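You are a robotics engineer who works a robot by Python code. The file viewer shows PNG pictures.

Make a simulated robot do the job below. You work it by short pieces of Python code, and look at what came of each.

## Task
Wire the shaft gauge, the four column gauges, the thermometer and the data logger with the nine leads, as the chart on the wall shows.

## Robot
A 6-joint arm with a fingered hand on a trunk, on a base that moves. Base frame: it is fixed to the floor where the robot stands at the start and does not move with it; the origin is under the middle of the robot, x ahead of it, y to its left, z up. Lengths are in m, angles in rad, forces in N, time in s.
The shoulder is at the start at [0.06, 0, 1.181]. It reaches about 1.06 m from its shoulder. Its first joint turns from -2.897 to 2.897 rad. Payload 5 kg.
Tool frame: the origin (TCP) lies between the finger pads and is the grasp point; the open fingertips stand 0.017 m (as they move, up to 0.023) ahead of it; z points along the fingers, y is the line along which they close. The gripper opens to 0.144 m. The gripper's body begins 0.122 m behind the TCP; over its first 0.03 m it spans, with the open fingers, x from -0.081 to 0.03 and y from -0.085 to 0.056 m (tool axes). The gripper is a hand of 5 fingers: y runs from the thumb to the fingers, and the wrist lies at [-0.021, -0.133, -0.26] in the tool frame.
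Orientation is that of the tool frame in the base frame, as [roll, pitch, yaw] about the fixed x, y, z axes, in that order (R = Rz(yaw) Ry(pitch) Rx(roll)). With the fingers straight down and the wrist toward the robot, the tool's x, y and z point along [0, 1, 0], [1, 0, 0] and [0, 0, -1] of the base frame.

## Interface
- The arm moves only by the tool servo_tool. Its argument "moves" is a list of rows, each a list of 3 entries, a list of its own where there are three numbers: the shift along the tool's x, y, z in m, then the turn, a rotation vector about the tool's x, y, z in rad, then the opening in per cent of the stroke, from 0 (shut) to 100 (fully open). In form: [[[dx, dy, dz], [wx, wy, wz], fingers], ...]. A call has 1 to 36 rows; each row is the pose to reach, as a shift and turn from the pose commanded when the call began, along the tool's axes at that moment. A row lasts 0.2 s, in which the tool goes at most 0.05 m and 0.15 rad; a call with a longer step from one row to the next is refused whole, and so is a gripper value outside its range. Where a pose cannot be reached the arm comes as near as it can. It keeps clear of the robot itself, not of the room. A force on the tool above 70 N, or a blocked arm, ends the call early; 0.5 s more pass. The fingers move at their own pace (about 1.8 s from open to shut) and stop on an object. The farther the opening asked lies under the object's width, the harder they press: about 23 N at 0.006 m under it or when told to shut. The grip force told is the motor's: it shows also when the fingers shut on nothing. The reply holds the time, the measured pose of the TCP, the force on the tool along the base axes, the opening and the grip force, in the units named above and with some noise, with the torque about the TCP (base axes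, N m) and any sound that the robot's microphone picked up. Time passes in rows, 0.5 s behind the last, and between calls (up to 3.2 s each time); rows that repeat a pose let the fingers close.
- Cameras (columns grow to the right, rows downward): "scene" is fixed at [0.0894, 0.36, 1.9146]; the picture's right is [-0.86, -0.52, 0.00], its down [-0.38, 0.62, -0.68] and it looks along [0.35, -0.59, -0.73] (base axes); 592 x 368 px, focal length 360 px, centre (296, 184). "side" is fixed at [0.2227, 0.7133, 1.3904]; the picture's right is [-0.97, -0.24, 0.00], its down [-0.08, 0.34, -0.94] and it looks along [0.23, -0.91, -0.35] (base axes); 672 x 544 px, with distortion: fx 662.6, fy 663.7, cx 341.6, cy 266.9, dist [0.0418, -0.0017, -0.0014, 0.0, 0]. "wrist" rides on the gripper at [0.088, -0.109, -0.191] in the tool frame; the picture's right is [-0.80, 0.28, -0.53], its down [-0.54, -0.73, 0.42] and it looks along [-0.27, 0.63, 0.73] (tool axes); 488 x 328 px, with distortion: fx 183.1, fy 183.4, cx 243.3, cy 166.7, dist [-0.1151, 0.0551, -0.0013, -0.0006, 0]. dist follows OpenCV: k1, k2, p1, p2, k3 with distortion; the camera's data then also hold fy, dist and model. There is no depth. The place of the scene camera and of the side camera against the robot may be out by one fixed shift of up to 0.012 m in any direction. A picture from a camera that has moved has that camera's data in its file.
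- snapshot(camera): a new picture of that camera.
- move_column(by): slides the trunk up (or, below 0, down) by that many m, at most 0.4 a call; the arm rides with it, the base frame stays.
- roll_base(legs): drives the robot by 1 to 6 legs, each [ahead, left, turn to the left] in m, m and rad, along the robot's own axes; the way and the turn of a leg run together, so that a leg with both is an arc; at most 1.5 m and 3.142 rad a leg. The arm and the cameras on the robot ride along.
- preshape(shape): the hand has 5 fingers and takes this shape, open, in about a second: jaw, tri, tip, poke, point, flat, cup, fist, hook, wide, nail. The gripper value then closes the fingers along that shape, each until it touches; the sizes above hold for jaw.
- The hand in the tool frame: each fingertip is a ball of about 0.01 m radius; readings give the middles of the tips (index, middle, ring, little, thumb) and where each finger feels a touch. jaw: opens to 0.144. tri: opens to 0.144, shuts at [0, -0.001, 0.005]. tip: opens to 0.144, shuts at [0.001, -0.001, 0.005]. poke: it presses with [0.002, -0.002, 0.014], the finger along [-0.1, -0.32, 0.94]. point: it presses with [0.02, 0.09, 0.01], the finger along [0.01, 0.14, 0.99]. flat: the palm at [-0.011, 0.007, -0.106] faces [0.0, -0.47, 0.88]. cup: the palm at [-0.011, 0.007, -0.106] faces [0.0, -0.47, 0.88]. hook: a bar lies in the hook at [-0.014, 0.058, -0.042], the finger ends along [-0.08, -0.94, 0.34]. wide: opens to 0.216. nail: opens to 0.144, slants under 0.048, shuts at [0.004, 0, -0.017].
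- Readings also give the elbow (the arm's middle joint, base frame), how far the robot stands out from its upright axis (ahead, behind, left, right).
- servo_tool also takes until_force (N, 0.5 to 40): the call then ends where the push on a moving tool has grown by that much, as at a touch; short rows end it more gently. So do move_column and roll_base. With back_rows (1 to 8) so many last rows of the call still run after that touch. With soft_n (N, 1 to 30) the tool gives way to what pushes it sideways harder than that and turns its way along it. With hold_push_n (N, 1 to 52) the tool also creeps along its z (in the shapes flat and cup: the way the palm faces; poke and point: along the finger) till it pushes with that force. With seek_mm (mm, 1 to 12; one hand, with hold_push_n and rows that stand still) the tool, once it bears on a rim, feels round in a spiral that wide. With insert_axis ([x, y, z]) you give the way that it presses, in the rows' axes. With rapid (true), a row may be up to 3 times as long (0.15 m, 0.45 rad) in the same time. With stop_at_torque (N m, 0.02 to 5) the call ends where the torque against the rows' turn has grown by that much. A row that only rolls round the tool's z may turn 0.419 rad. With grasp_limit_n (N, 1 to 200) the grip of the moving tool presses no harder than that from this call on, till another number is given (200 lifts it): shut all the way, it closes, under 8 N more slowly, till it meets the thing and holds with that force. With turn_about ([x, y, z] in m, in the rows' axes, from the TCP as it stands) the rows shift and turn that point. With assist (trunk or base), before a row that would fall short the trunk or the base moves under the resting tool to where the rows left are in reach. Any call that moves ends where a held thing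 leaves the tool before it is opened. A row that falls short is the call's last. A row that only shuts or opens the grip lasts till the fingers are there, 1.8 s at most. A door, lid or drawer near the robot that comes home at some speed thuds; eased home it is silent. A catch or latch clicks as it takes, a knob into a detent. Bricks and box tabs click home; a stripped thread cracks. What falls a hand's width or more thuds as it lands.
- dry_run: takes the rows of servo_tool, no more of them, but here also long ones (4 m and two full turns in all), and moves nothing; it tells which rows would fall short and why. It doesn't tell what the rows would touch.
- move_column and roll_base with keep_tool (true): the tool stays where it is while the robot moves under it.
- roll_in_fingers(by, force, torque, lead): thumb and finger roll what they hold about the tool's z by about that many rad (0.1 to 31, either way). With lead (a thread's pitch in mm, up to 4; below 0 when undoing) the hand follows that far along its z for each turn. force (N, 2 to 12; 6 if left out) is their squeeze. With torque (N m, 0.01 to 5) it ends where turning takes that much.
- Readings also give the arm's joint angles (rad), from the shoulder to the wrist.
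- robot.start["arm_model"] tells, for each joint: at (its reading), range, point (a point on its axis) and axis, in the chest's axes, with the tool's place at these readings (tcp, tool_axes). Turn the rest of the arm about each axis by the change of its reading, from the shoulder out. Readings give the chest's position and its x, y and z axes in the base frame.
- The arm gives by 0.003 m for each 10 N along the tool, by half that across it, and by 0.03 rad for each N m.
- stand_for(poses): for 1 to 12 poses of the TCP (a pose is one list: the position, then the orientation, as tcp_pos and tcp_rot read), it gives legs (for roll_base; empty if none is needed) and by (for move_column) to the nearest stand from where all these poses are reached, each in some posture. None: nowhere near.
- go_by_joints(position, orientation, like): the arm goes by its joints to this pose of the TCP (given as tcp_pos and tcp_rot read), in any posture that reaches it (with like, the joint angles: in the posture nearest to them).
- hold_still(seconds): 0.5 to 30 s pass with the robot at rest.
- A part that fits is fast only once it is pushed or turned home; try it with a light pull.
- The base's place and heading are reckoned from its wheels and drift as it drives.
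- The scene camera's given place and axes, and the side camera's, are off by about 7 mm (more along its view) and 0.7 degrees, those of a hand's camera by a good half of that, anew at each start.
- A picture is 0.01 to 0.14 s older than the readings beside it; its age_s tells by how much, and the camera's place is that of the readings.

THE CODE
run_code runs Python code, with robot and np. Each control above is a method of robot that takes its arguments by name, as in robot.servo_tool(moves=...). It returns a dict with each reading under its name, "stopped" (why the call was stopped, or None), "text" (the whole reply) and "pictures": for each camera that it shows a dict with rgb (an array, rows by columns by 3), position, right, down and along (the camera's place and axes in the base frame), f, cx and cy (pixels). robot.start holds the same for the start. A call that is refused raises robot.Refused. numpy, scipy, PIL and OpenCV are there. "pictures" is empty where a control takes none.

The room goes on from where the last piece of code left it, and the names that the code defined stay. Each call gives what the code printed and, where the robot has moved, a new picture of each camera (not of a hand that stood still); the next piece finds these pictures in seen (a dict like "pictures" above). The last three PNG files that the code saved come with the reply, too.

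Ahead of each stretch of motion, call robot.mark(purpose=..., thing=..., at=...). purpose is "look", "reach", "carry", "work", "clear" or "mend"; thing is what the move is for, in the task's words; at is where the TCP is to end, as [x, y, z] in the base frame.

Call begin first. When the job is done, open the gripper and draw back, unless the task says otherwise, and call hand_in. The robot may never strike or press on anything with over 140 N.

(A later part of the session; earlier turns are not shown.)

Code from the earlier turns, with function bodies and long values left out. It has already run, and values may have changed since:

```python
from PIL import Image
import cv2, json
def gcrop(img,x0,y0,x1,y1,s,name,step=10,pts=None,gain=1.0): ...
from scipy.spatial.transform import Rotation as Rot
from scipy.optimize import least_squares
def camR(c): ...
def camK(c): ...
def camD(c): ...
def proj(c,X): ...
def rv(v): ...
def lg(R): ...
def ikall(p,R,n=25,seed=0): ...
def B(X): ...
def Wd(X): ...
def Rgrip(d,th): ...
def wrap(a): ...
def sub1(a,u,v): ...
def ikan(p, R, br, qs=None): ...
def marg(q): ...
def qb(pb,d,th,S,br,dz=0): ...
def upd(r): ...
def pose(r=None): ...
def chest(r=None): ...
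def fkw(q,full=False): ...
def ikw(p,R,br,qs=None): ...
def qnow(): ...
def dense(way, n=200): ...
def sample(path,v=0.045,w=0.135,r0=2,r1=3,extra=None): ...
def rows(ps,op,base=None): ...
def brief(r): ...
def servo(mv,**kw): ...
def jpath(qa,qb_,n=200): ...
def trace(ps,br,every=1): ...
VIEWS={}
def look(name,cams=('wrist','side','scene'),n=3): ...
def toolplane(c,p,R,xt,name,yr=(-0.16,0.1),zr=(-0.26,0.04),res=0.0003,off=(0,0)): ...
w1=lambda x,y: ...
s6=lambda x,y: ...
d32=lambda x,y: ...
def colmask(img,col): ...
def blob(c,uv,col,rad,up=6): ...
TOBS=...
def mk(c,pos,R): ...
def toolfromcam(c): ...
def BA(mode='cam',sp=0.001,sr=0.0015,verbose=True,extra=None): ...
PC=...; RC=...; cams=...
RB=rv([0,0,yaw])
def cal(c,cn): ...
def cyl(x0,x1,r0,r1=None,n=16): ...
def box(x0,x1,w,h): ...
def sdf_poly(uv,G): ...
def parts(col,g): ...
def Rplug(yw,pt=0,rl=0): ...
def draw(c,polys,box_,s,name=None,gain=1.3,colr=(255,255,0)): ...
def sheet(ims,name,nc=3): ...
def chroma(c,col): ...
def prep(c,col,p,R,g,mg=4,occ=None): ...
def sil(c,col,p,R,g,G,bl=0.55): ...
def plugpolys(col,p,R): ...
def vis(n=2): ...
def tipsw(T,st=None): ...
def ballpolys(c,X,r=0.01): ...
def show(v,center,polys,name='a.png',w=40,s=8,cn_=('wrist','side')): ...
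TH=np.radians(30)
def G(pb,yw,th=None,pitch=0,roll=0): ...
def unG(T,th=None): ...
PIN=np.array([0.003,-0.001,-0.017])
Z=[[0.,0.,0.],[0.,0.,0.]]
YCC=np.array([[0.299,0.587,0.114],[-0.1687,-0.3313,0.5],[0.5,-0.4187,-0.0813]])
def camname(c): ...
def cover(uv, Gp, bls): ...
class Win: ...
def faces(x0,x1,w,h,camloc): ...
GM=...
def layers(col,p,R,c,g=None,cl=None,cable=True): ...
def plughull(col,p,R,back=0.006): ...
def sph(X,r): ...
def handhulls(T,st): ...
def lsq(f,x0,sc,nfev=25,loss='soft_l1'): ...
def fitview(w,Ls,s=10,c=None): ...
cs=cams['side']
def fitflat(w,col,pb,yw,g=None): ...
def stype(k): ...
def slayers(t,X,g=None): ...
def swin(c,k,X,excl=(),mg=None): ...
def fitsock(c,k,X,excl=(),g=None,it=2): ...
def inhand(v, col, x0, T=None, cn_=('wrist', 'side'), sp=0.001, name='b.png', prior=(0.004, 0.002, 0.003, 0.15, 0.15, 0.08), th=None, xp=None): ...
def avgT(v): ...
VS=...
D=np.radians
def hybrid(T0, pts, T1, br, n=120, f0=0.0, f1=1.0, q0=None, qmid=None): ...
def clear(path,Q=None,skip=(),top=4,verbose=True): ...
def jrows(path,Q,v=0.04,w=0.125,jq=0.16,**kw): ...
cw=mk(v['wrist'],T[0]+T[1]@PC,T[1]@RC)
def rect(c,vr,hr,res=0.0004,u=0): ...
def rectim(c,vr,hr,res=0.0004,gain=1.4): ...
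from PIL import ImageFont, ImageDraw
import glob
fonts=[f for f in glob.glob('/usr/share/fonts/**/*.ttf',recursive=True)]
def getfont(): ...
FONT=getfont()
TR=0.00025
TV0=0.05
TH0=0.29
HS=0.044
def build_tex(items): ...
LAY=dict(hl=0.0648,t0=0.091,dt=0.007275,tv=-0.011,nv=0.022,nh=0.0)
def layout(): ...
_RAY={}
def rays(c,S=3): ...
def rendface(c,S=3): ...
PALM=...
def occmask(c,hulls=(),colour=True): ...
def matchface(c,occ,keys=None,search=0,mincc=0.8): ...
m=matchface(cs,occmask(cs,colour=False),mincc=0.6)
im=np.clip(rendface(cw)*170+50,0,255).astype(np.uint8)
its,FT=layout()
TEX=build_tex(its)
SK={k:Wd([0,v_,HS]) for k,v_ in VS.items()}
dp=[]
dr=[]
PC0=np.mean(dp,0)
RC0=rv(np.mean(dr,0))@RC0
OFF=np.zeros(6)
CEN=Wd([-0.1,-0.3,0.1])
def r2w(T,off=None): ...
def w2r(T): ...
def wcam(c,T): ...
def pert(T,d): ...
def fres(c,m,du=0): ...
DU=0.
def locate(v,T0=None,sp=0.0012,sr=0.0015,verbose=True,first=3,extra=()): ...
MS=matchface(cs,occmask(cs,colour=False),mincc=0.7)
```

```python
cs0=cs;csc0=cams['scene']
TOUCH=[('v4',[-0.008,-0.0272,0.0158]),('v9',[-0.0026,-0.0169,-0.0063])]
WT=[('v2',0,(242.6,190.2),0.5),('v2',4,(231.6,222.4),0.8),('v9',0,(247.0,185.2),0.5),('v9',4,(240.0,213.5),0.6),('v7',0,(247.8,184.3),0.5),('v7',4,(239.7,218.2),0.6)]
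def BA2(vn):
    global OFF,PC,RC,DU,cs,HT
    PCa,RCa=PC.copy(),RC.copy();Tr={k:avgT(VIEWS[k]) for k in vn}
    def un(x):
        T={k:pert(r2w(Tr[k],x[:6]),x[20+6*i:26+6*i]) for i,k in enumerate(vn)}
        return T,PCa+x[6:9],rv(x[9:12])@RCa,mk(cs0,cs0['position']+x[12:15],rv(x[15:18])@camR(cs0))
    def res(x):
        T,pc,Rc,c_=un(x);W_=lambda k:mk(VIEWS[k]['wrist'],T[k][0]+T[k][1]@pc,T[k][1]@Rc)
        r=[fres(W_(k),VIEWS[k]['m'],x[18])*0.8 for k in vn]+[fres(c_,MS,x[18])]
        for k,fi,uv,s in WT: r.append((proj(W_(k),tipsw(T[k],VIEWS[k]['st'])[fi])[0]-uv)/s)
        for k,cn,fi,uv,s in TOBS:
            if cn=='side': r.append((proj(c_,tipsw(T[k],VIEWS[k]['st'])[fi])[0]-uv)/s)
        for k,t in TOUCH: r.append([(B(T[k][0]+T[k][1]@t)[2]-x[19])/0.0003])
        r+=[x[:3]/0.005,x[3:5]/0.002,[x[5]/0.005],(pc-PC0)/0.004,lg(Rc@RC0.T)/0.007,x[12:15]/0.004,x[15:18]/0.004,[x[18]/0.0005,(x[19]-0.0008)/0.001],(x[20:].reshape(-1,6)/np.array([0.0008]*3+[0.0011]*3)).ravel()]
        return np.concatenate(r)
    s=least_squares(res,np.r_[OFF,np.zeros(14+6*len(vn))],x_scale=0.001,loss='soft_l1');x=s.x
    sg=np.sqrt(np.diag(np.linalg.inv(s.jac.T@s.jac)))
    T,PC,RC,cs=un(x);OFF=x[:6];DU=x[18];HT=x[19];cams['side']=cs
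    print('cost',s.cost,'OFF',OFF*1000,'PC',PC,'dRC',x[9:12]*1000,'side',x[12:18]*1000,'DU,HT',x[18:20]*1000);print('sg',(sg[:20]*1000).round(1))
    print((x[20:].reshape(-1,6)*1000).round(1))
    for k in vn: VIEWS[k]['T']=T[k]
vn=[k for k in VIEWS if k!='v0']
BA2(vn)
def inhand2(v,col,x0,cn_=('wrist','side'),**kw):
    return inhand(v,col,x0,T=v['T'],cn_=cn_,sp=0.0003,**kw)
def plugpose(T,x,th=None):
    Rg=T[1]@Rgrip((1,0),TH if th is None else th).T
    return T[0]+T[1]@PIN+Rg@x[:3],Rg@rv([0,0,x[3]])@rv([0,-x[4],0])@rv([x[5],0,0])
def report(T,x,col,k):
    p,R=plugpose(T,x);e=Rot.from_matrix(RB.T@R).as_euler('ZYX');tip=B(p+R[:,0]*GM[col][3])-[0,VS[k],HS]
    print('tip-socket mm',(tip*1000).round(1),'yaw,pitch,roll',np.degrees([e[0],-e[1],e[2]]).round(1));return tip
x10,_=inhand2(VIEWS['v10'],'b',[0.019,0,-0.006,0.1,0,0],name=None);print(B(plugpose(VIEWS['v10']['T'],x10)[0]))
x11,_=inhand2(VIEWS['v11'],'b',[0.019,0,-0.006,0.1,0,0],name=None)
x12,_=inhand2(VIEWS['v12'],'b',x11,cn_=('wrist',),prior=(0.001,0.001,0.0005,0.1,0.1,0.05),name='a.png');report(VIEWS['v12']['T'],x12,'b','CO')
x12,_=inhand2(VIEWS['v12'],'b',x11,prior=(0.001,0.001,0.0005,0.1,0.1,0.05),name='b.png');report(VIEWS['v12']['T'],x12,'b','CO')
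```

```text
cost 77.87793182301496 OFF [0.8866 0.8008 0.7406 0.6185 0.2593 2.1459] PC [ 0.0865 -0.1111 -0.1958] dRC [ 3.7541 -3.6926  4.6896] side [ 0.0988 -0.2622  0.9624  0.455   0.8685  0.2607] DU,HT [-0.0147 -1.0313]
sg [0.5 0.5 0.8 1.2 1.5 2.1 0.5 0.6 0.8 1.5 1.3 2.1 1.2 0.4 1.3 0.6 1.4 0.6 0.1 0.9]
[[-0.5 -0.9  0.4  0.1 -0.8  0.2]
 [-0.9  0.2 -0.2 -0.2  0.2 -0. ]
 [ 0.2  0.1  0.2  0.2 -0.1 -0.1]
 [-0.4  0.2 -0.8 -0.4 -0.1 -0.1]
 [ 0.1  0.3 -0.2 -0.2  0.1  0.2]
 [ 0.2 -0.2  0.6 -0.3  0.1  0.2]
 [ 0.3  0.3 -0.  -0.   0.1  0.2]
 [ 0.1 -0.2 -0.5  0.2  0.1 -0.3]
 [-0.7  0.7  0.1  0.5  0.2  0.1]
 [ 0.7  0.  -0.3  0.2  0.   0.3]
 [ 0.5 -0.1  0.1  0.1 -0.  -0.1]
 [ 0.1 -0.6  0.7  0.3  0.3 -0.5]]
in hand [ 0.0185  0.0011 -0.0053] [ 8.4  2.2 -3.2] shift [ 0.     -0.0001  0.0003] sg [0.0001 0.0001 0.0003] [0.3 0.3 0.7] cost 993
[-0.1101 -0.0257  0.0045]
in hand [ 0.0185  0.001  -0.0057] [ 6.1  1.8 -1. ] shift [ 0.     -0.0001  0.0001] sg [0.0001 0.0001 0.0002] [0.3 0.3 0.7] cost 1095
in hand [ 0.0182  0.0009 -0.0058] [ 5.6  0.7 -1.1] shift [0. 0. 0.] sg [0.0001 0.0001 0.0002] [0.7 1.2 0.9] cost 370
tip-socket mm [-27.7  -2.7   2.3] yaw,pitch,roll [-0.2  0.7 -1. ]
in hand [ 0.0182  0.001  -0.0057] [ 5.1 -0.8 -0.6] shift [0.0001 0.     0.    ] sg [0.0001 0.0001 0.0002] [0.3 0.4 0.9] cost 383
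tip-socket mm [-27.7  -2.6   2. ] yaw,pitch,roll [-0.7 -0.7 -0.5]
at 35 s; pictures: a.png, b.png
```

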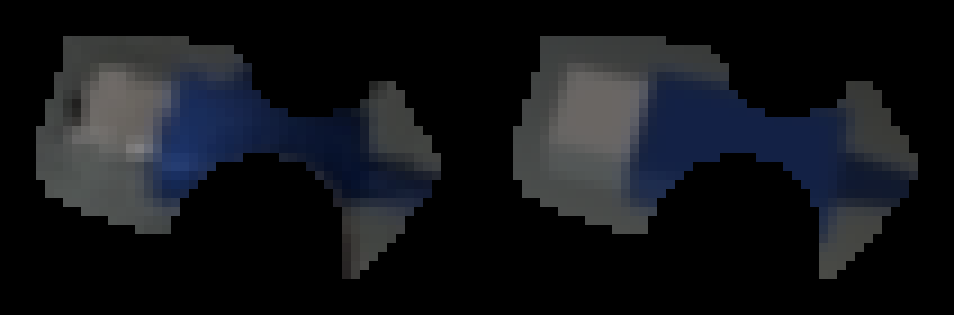

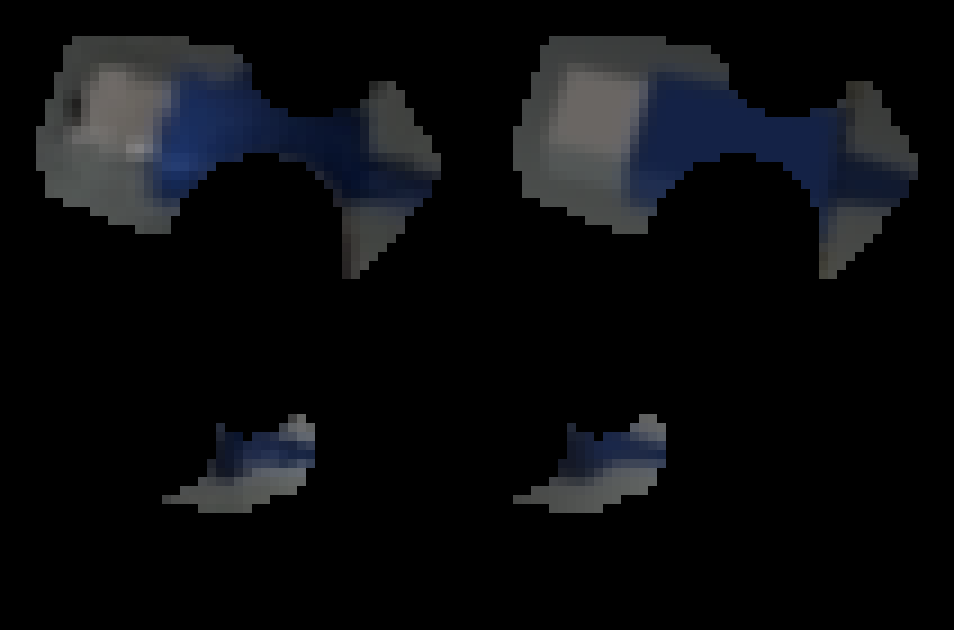

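```python
def aim(T,x,col,k,u,dv=0,dh=0,yaw=None,pitch=None,roll=None):
    # tool pose that puts the plug's tip at (u, socket+dv, +dh); angles left as they are if None
    p,R=plugpose(T,x);e=Rot.from_matrix(RB.T@R).as_euler('ZYX');e=[e[0],-e[1],e[2]]
    Rn=Rplug(*[e[i] if a is None else D(a) for i,a in enumerate((yaw,pitch,roll))]);Q=Rn@R.T;tip=p+R[:,0]*GM[col][3]
    return Wd([u,VS[k]+dv,HS+dh])+Q@(T[0]-tip),Q@T[1]
robot.mark(purpose='work',thing='second blue lead, left plug into C OUT',at=[float(x) for x in aim(VIEWS['v12']['T'],x12,'b','CO',0.012)[0]])
T=VIEWS['v12']['T'];T1=aim(T,x12,'b','CO',-0.008,yaw=0.5,pitch=0.5,roll=0)
ps=sample(dense([T,T1]),v=0.008,r0=1,r1=1)
r=servo(rows(ps,0,T),grasp_limit_n=20);print(r['fingertips'])
v=look('v13',n=4);T=locate(v,T1,sp=0.0007);print(unG(T),B(wcam(v['wrist'],T)['position']))
x13,_=inhand2(v,'b',x12,prior=(0.001,0.001,0.0005,0.1,0.1,0.05),name='b.png');report(T,x13,'b','CO')
def sockpolys(k): return [X for X,_ in slayers(stype(k),SK[k])]
def pview(v,T,x,col,k,name='a.png'):
    p,R=plugpose(T,x);pol=[X for X,_ in layers(col,p,R,cs,cable=False) if len(X)>4]+sockpolys(k);c=wcam(v['wrist'],T);c2=cal(v['side'],'side');uv=proj(c2,p)[0]
    sheet([draw(c,[],(195,160,275,240),8,gain=1.9),draw(c,pol,(195,160,275,240),8,gain=1.9),draw(c2,[],(uv[0]-40,uv[1]-40,uv[0]+40,uv[1]+40),8,gain=1.7),draw(c2,pol,(uv[0]-40,uv[1]-40,uv[0]+40,uv[1]+40),8,gain=1.7)],name,2)
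pview(v,T,x13,'b','CO')
gcrop(v['scene']['rgb'],190,130,290,230,9,'c.png',gain=1.8)
```

```text
t 36.0 stop None B [-0.0338 -0.4002  0.0308] F(b) [-0.3608  0.3462 -0.7   ] T [-0.0262  0.0362 -0.02  ] op 0.0106 ff 8.9 q [ 0.316  0.799  1.655  1.902 -0.705 -0.065]
   > touch: [[0.004, 0.0079, -0.0163], -, -, -, [0.0038, -0.0089, -0.0166]]
   > joints allow a turn about the tool's z of: [0.698, -4.887]
[[0.0044, 0.0153, -0.0161], [-0.0119, -0.0032, -0.0829], [-0.0359, -0.0056, -0.0924], [-0.0529, -0.0077, -0.0998], [0.0039, -0.0168, -0.0182]]
locate n 17 shift(b) mm [-0.5  1.2 -0.7] rot mrad [-1.8  1.8 -3.9] sg [0.1 0.1 0.2 1.6 1.1 1. ] cost 7.8
(array([-0.0387, -0.3975,  0.0485]), array([-4.7879,  1.1125,  0.6138])) [-0.0505 -0.2882  0.2459]
in hand [ 0.0181  0.0013 -0.0058] [ 4.8 -1.6 -0.5] shift [ 0.  0. -0.] sg [0.0001 0.0002 0.0002] [0.5 0.4 0.9] cost 441
tip-socket mm [-8.7  1.3 -1. ] yaw,pitch,roll [ 0.  -0.5  0.1]
at 36 s; pictures: scene, wrist, side, b.png, a.png, c.png
```

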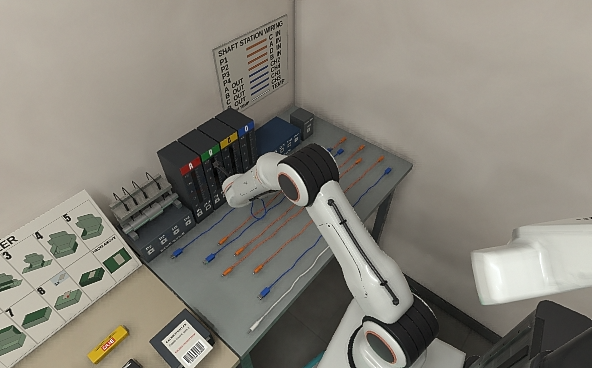

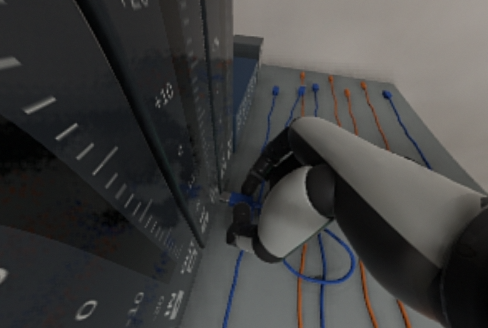

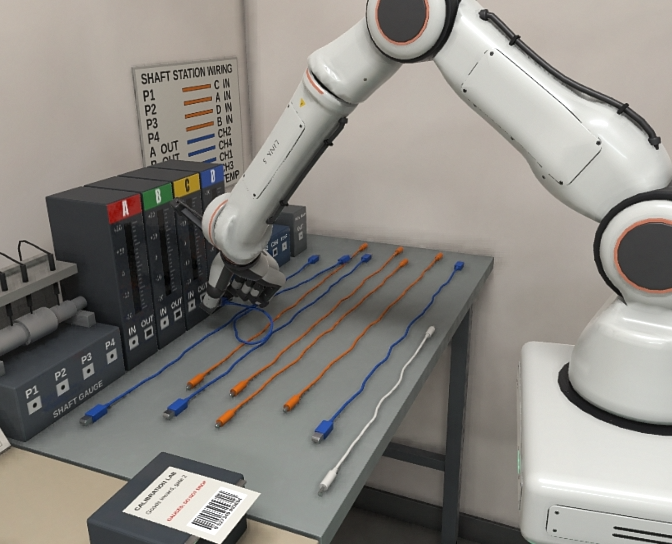

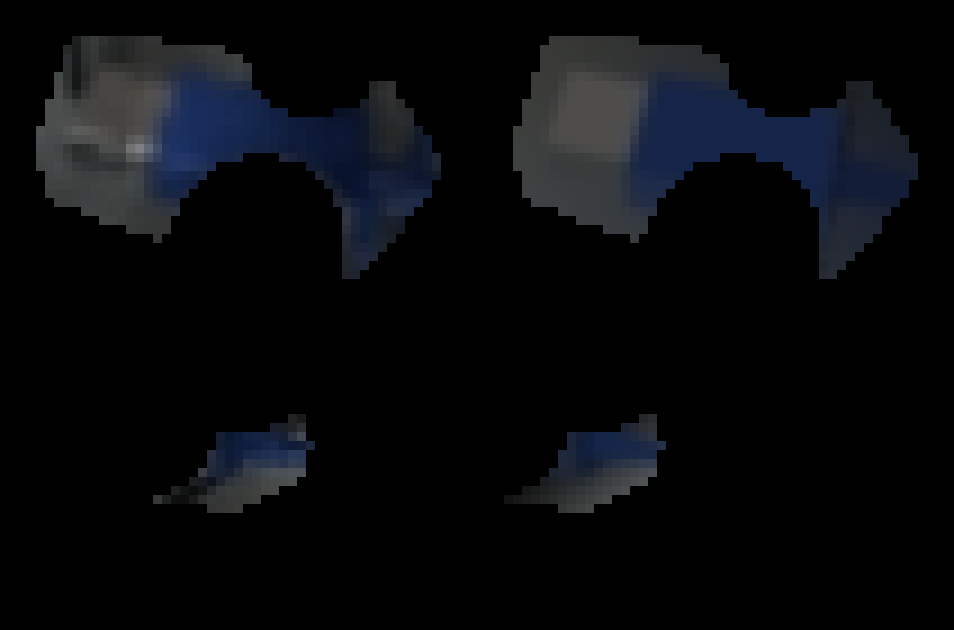

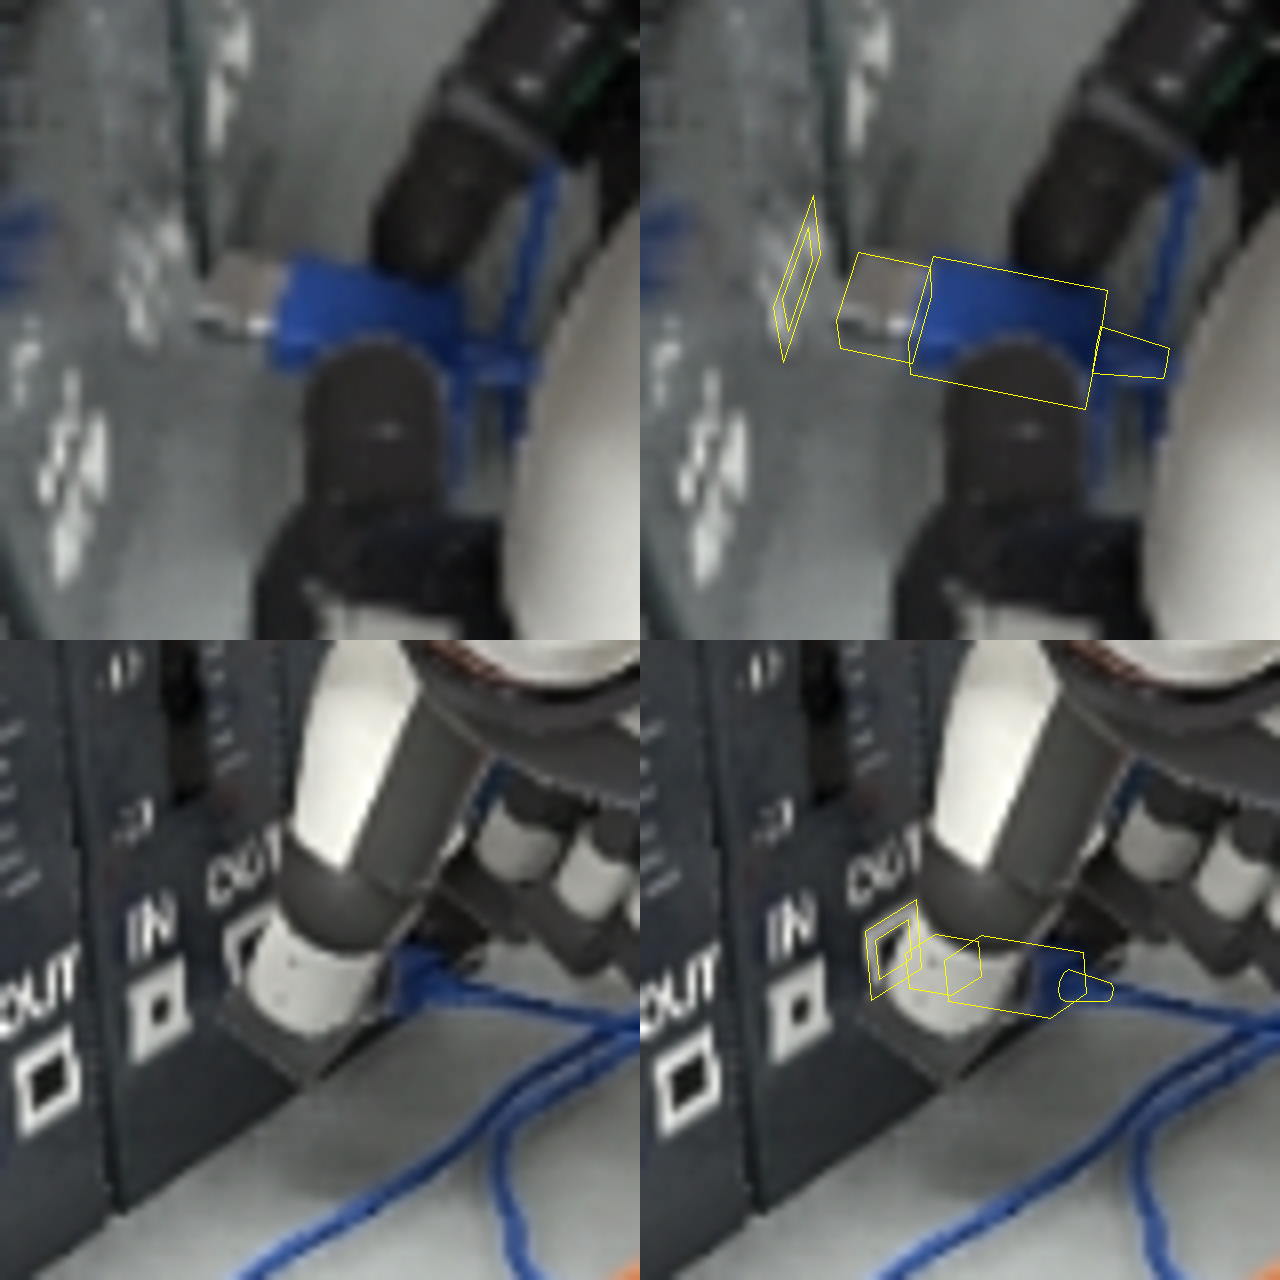

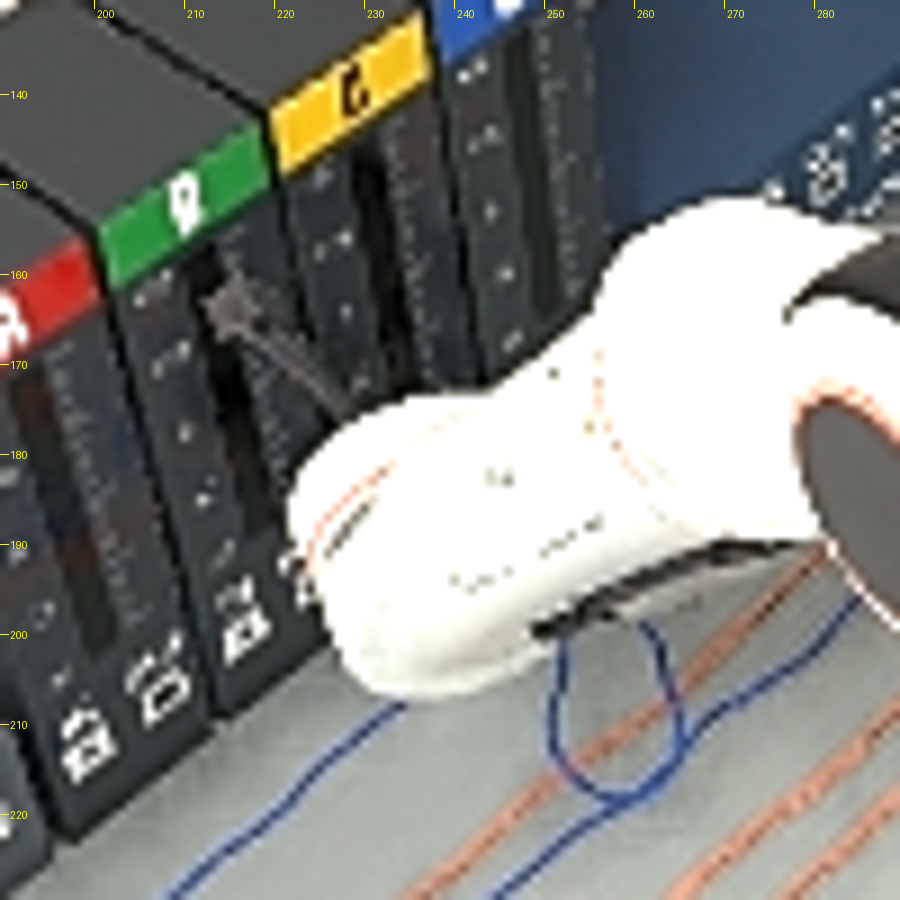

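```python
T=VIEWS['v13']['T']
us=[-0.006,-0.003,-0.001,0.001,0.003,0.005,0.007,0.009,0.0105,0.012,0.0135]
ps=[aim(T,x13,'b','CO',u,dv=0.0002,dh=0.0) for u in us]
r=servo(rows(ps,0,T),until_force=6);print(r['fingertips'])
v=look('v14',n=3);T=locate(v);print(unG(T),B(wcam(v['wrist'],T)['position']))
x14,_=inhand2(v,'b',x13,prior=(0.002,0.001,0.001,0.1,0.1,0.05),name='b.png');report(T,x14,'b','CO')
pview(v,T,x14,'b','CO')
```

```text
t 38.4 stop stopped in row 9: the force on the tool changed by as much as was asked; the commanded pose now lies on the row's line, as far along as the tool got B [-0.0182 -0.4011  0.0326] F(b) [-0.6407  0.1989 -0.6   ] T [-0.0346 -0.0361  0.    ] op 0.011 ff 20.1 q [ 0.316  0.829  1.593  1.946 -0.712 -0.113]
   > touch: [[0.0024, 0.0078, -0.0134], -, -, -, [0.002, -0.0083, -0.014]]
   > joints allow a turn about the tool's z of: [0.698, -4.887]
   > stopped in row 9: the force on the tool changed by as much as was asked; the commanded pose now lies on the row's line, as far along as the tool got
[[0.0051, 0.0151, -0.0168], [-0.0119, -0.0032, -0.0829], [-0.0359, -0.0056, -0.0924], [-0.0529, -0.0077, -0.0998], [0.0029, -0.0166, -0.0188]]
locate n 10 shift(b) mm [-0.9 -0.9  0.2] rot mrad [ 0.6  1.9 -1.8] sg [0.1 0.1 0.4 1.4 1.3 1.1] cost 13.0
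(array([-0.0232, -0.3995,  0.0494]), array([-4.7826,  1.1837,  0.6174])) [-0.0352 -0.2902  0.2468]
in hand [ 0.0177  0.0013 -0.006 ] [ 7.1 -2.9  0.2] shift [-0.  0. -0.] sg [0.0001 0.0002 0.0003] [0.4 0.6 1.2] cost 531
tip-socket mm [ 6.5 -0.2 -0.6] yaw,pitch,roll [ 2.3 -1.6  0.6]
at 38 s; pictures: scene, wrist, side, b.png, a.png
```

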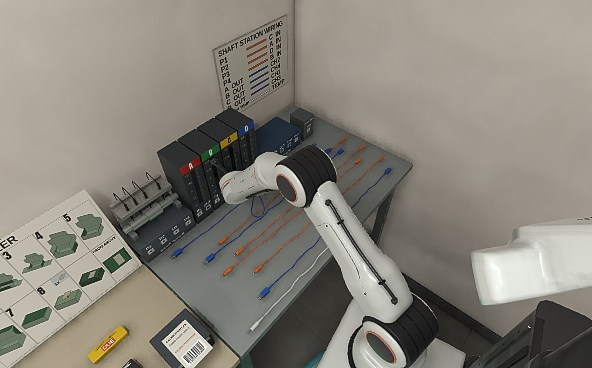

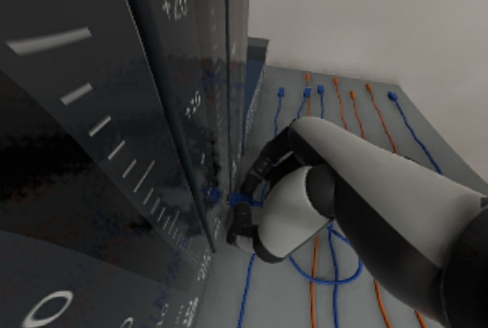

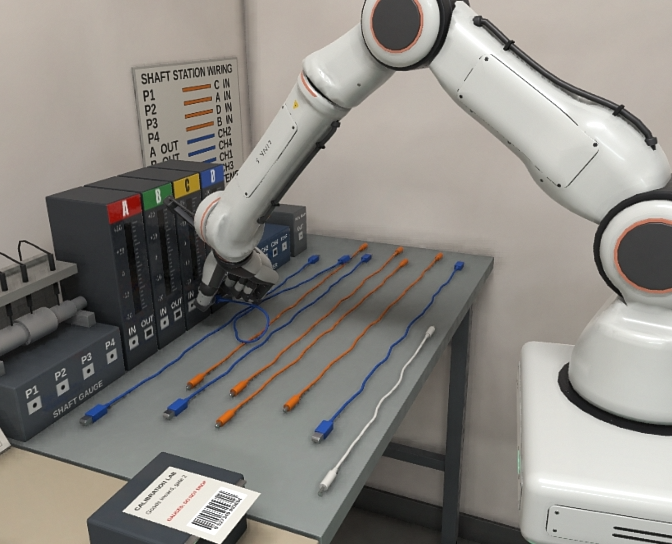

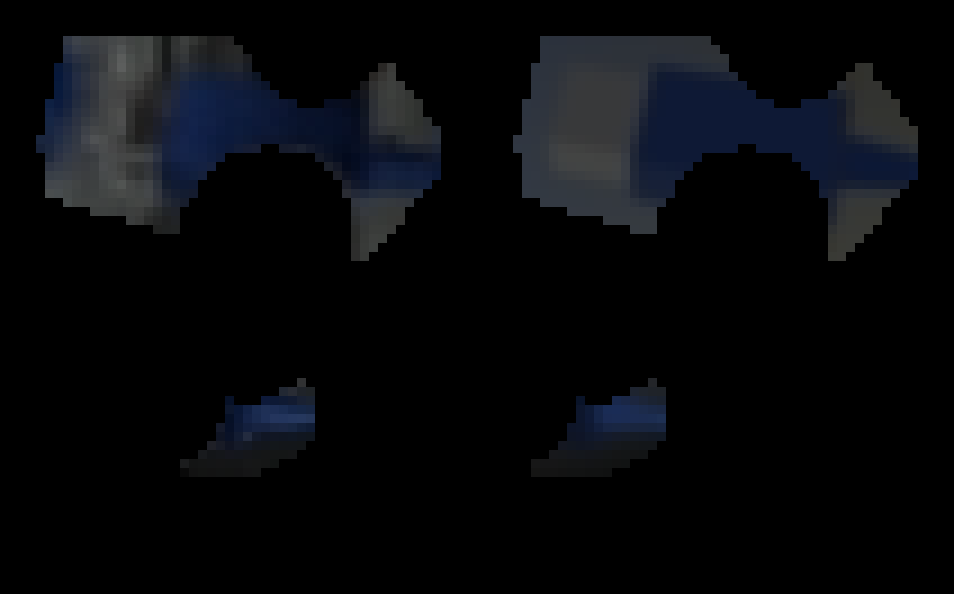

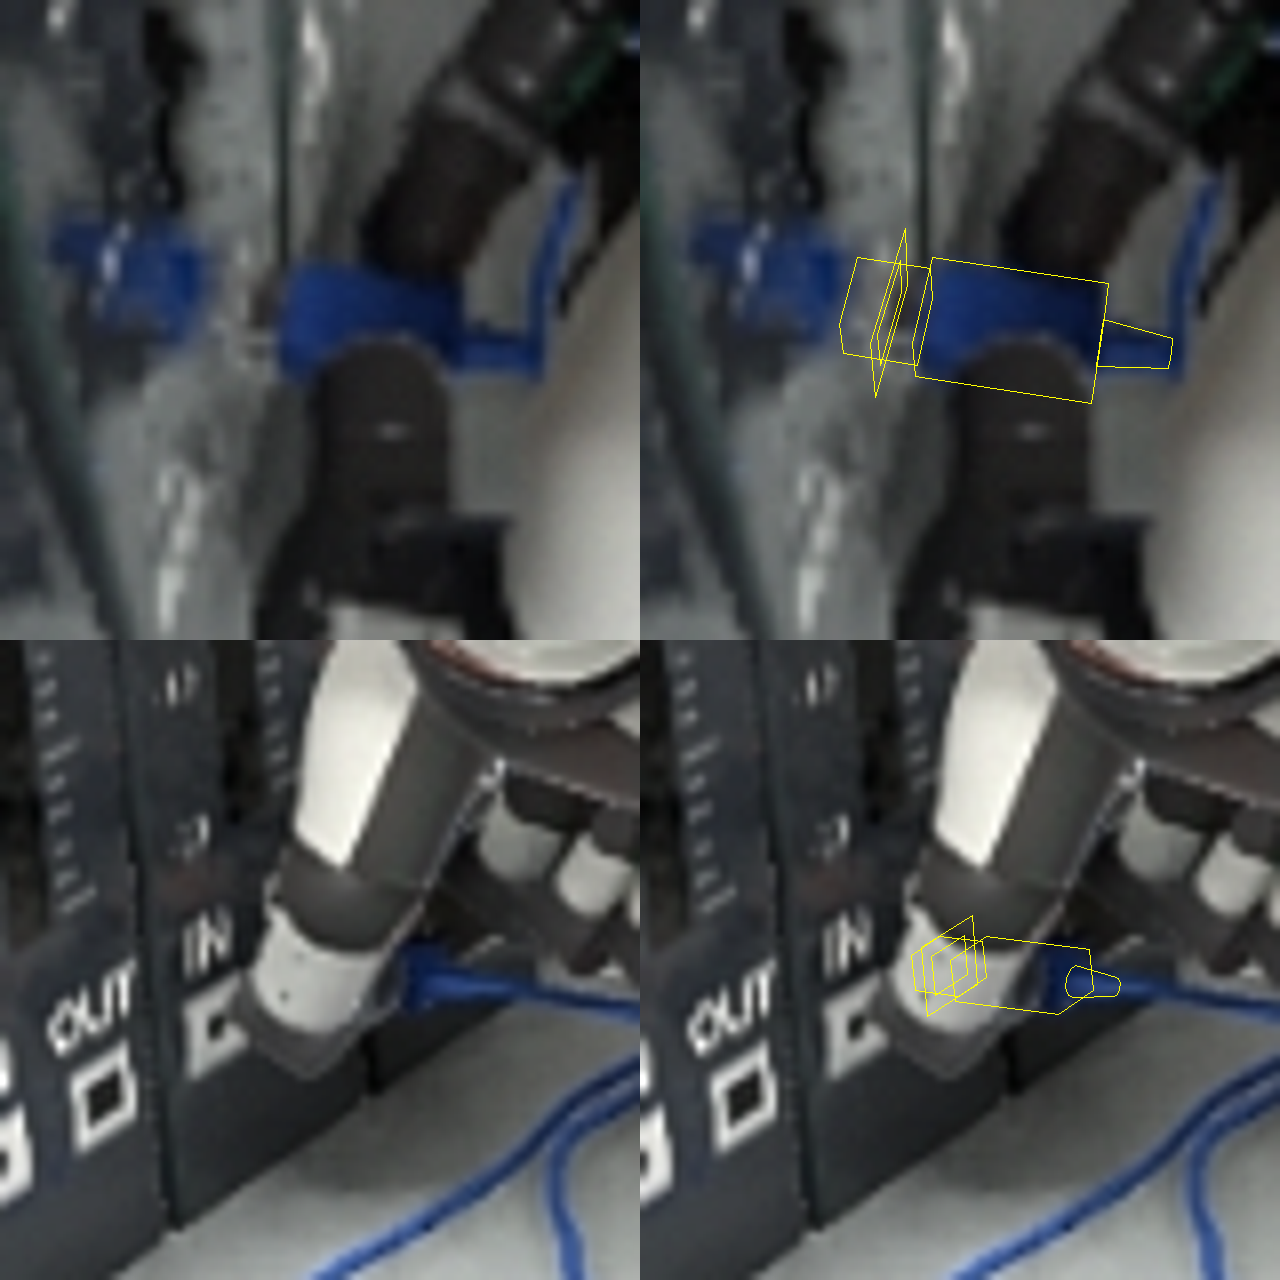

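```python
ax=lambda T:[float(a) for a in T[1].T@RB[:,0]]
T=VIEWS['v14']['T']
r=servo([Z+[0.]]*8,hold_push_n=14,insert_axis=ax(T));print(r['fingertips'])
v=look('v15',n=3);T=locate(v);print(unG(T),B(wcam(v['wrist'],T)['position']))
x15,_=inhand2(v,'b',x14,prior=(0.002,0.001,0.001,0.1,0.1,0.05),name='b.png');report(T,x15,'b','CO')
pview(v,T,x15,'b','CO')
```

```text
t 40.4 stop None B [-0.0152 -0.4009  0.0329] F(b) [-14.0034   1.3506   1.    ] T [-0.0005 -0.1825  0.02  ] op 0.0115 ff 20.4 q [ 0.314  0.841  1.574  1.962 -0.717 -0.127]
   > mean force: [-10.54, 2.8, 1.03]
   > touch: [[0.0034, 0.0078, -0.0132], -, -, -, [0.0035, -0.0087, -0.0139]]
   > joints allow a turn about the tool's z of: [0.698, -4.887]
[[0.0061, 0.015, -0.0161], [-0.0121, -0.003, -0.0837], [-0.0359, -0.0056, -0.0924], [-0.0526, -0.0069, -0.1005], [0.0026, -0.0157, -0.0185]]
locate n 8 shift(b) mm [-0.8 -1.6  0.4] rot mrad [-1.9  1.7 -3.3] sg [0.2 0.2 0.5 2.1 1.5 1.6] cost 12.1
(array([-0.0198, -0.3999,  0.0502]), array([-4.9941,  1.2297,  0.4585])) [-0.0316 -0.2899  0.2472]
in hand [ 0.0151  0.0019 -0.0063] [12.1 -2.1  0.5] shift [ 0.  0. -0.] sg [0.0001 0.0003 0.0004] [0.6 0.8 1. ] cost 719
tip-socket mm [7.2 1.2 0. ] yaw,pitch,roll [ 7.1 -0.8  0.7]
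at 40 s; pictures: scene, wrist, side, b.png, a.png
```

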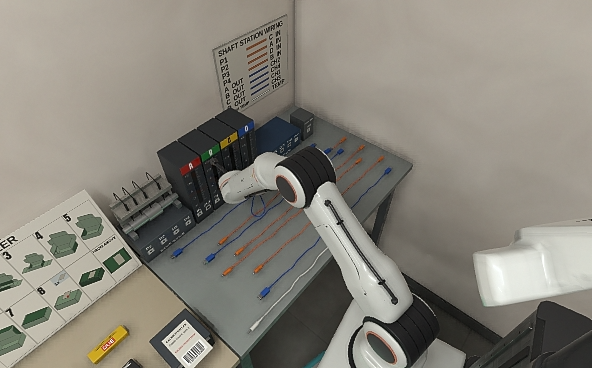

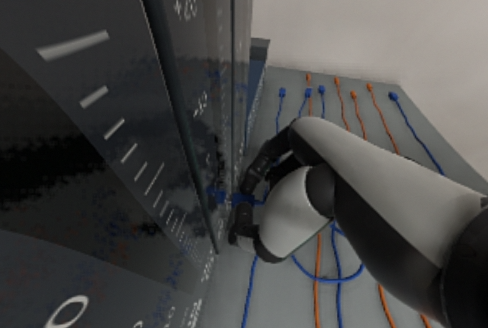

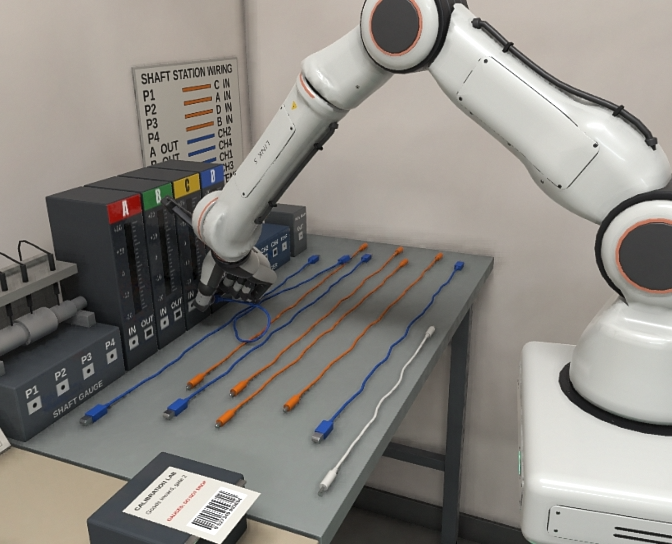

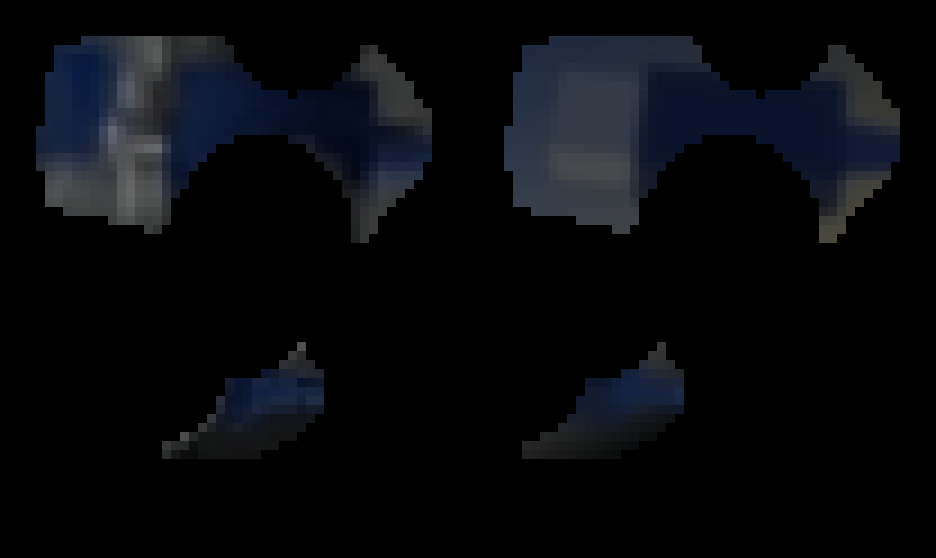

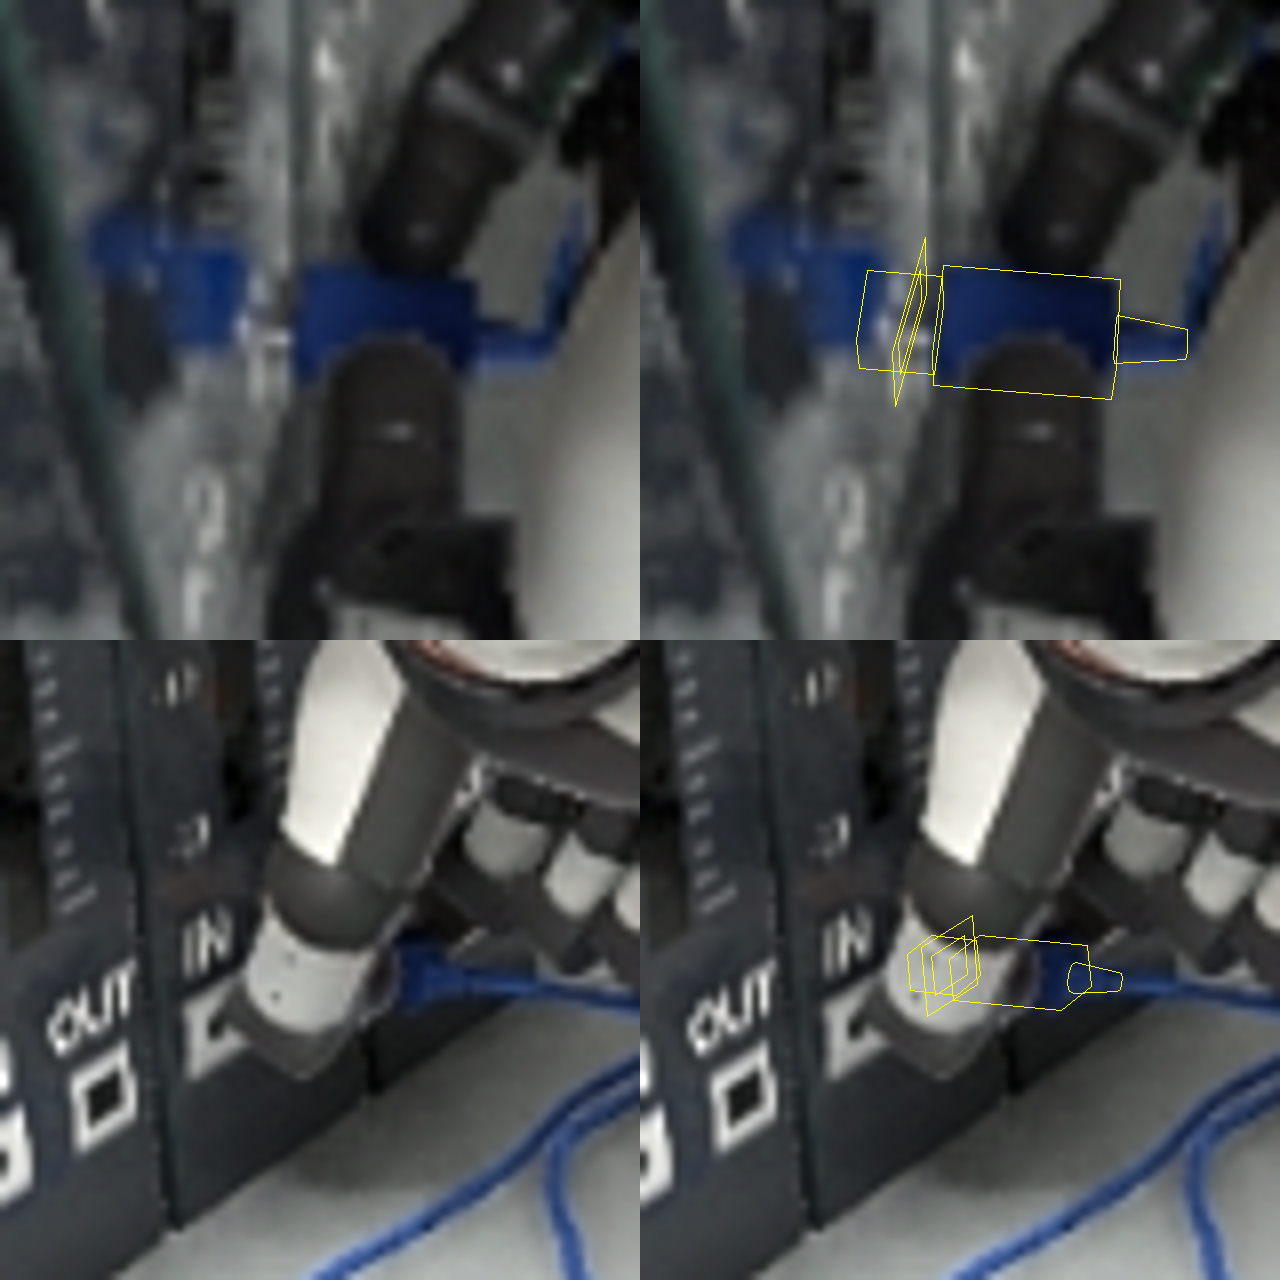

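```python
T=VIEWS['v15']['T']
def shift(T,du,dv=0,dh=0): return T[0]+RB@[du,dv,dh],T[1]
ps=[shift(T,d) for d in (-0.002,-0.004,-0.006,-0.006,-0.006)]
r=servo(rows(ps,0,T));print(r['fingertips'])
v=look('v16',n=3);T=locate(v);print(unG(T),B(wcam(v['wrist'],T)['position']))
x16,_=inhand2(v,'b',x14,prior=(0.002,0.001,0.001,0.1,0.1,0.05),name='b.png');report(T,x16,'b','CO')
pview(v,T,x16,'b','CO')
```

```text
t 41.6 stop None B [-0.016  -0.3989  0.0307] F(b) [-3.857   2.5086  1.2   ] T [-0.0461 -0.0278  0.07  ] op 0.0107 ff 19.8 q [ 0.314  0.834  1.585  1.95  -0.714 -0.117]
   > mean force: [-4.13, 1.58, 1.38]
   > touch: [[0.0012, 0.0081, -0.013], -, -, -, [0.0014, -0.0078, -0.014]]
   > joints allow a turn about the tool's z of: [0.698, -4.887]
[[0.0046, 0.0155, -0.016], [-0.0121, -0.003, -0.0837], [-0.0359, -0.0056, -0.0924], [-0.0526, -0.0069, -0.1005], [0.0037, -0.0162, -0.0181]]
locate n 10 shift(b) mm [-0.4 -1.1  0.6] rot mrad [ 1.4  3.5 -0.3] sg [0.1 0.2 0.5 2.5 1.4 1. ] cost 11.5
(array([-0.0208, -0.3981,  0.0486]), array([-4.723 ,  1.1999,  0.5973])) [-0.0331 -0.2887  0.2459]
in hand [ 0.0171 -0.0003 -0.0058] [ 3.8 -3.   0.6] shift [ 0. -0.  0.] sg [0.0001 0.0003 0.0004] [0.6 0.7 1. ] cost 652
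tip-socket mm [ 8.1 -0.9 -1.2] yaw,pitch,roll [-0.9 -1.7  1.1]
at 42 s; pictures: scene, wrist, side, b.png, a.png
```

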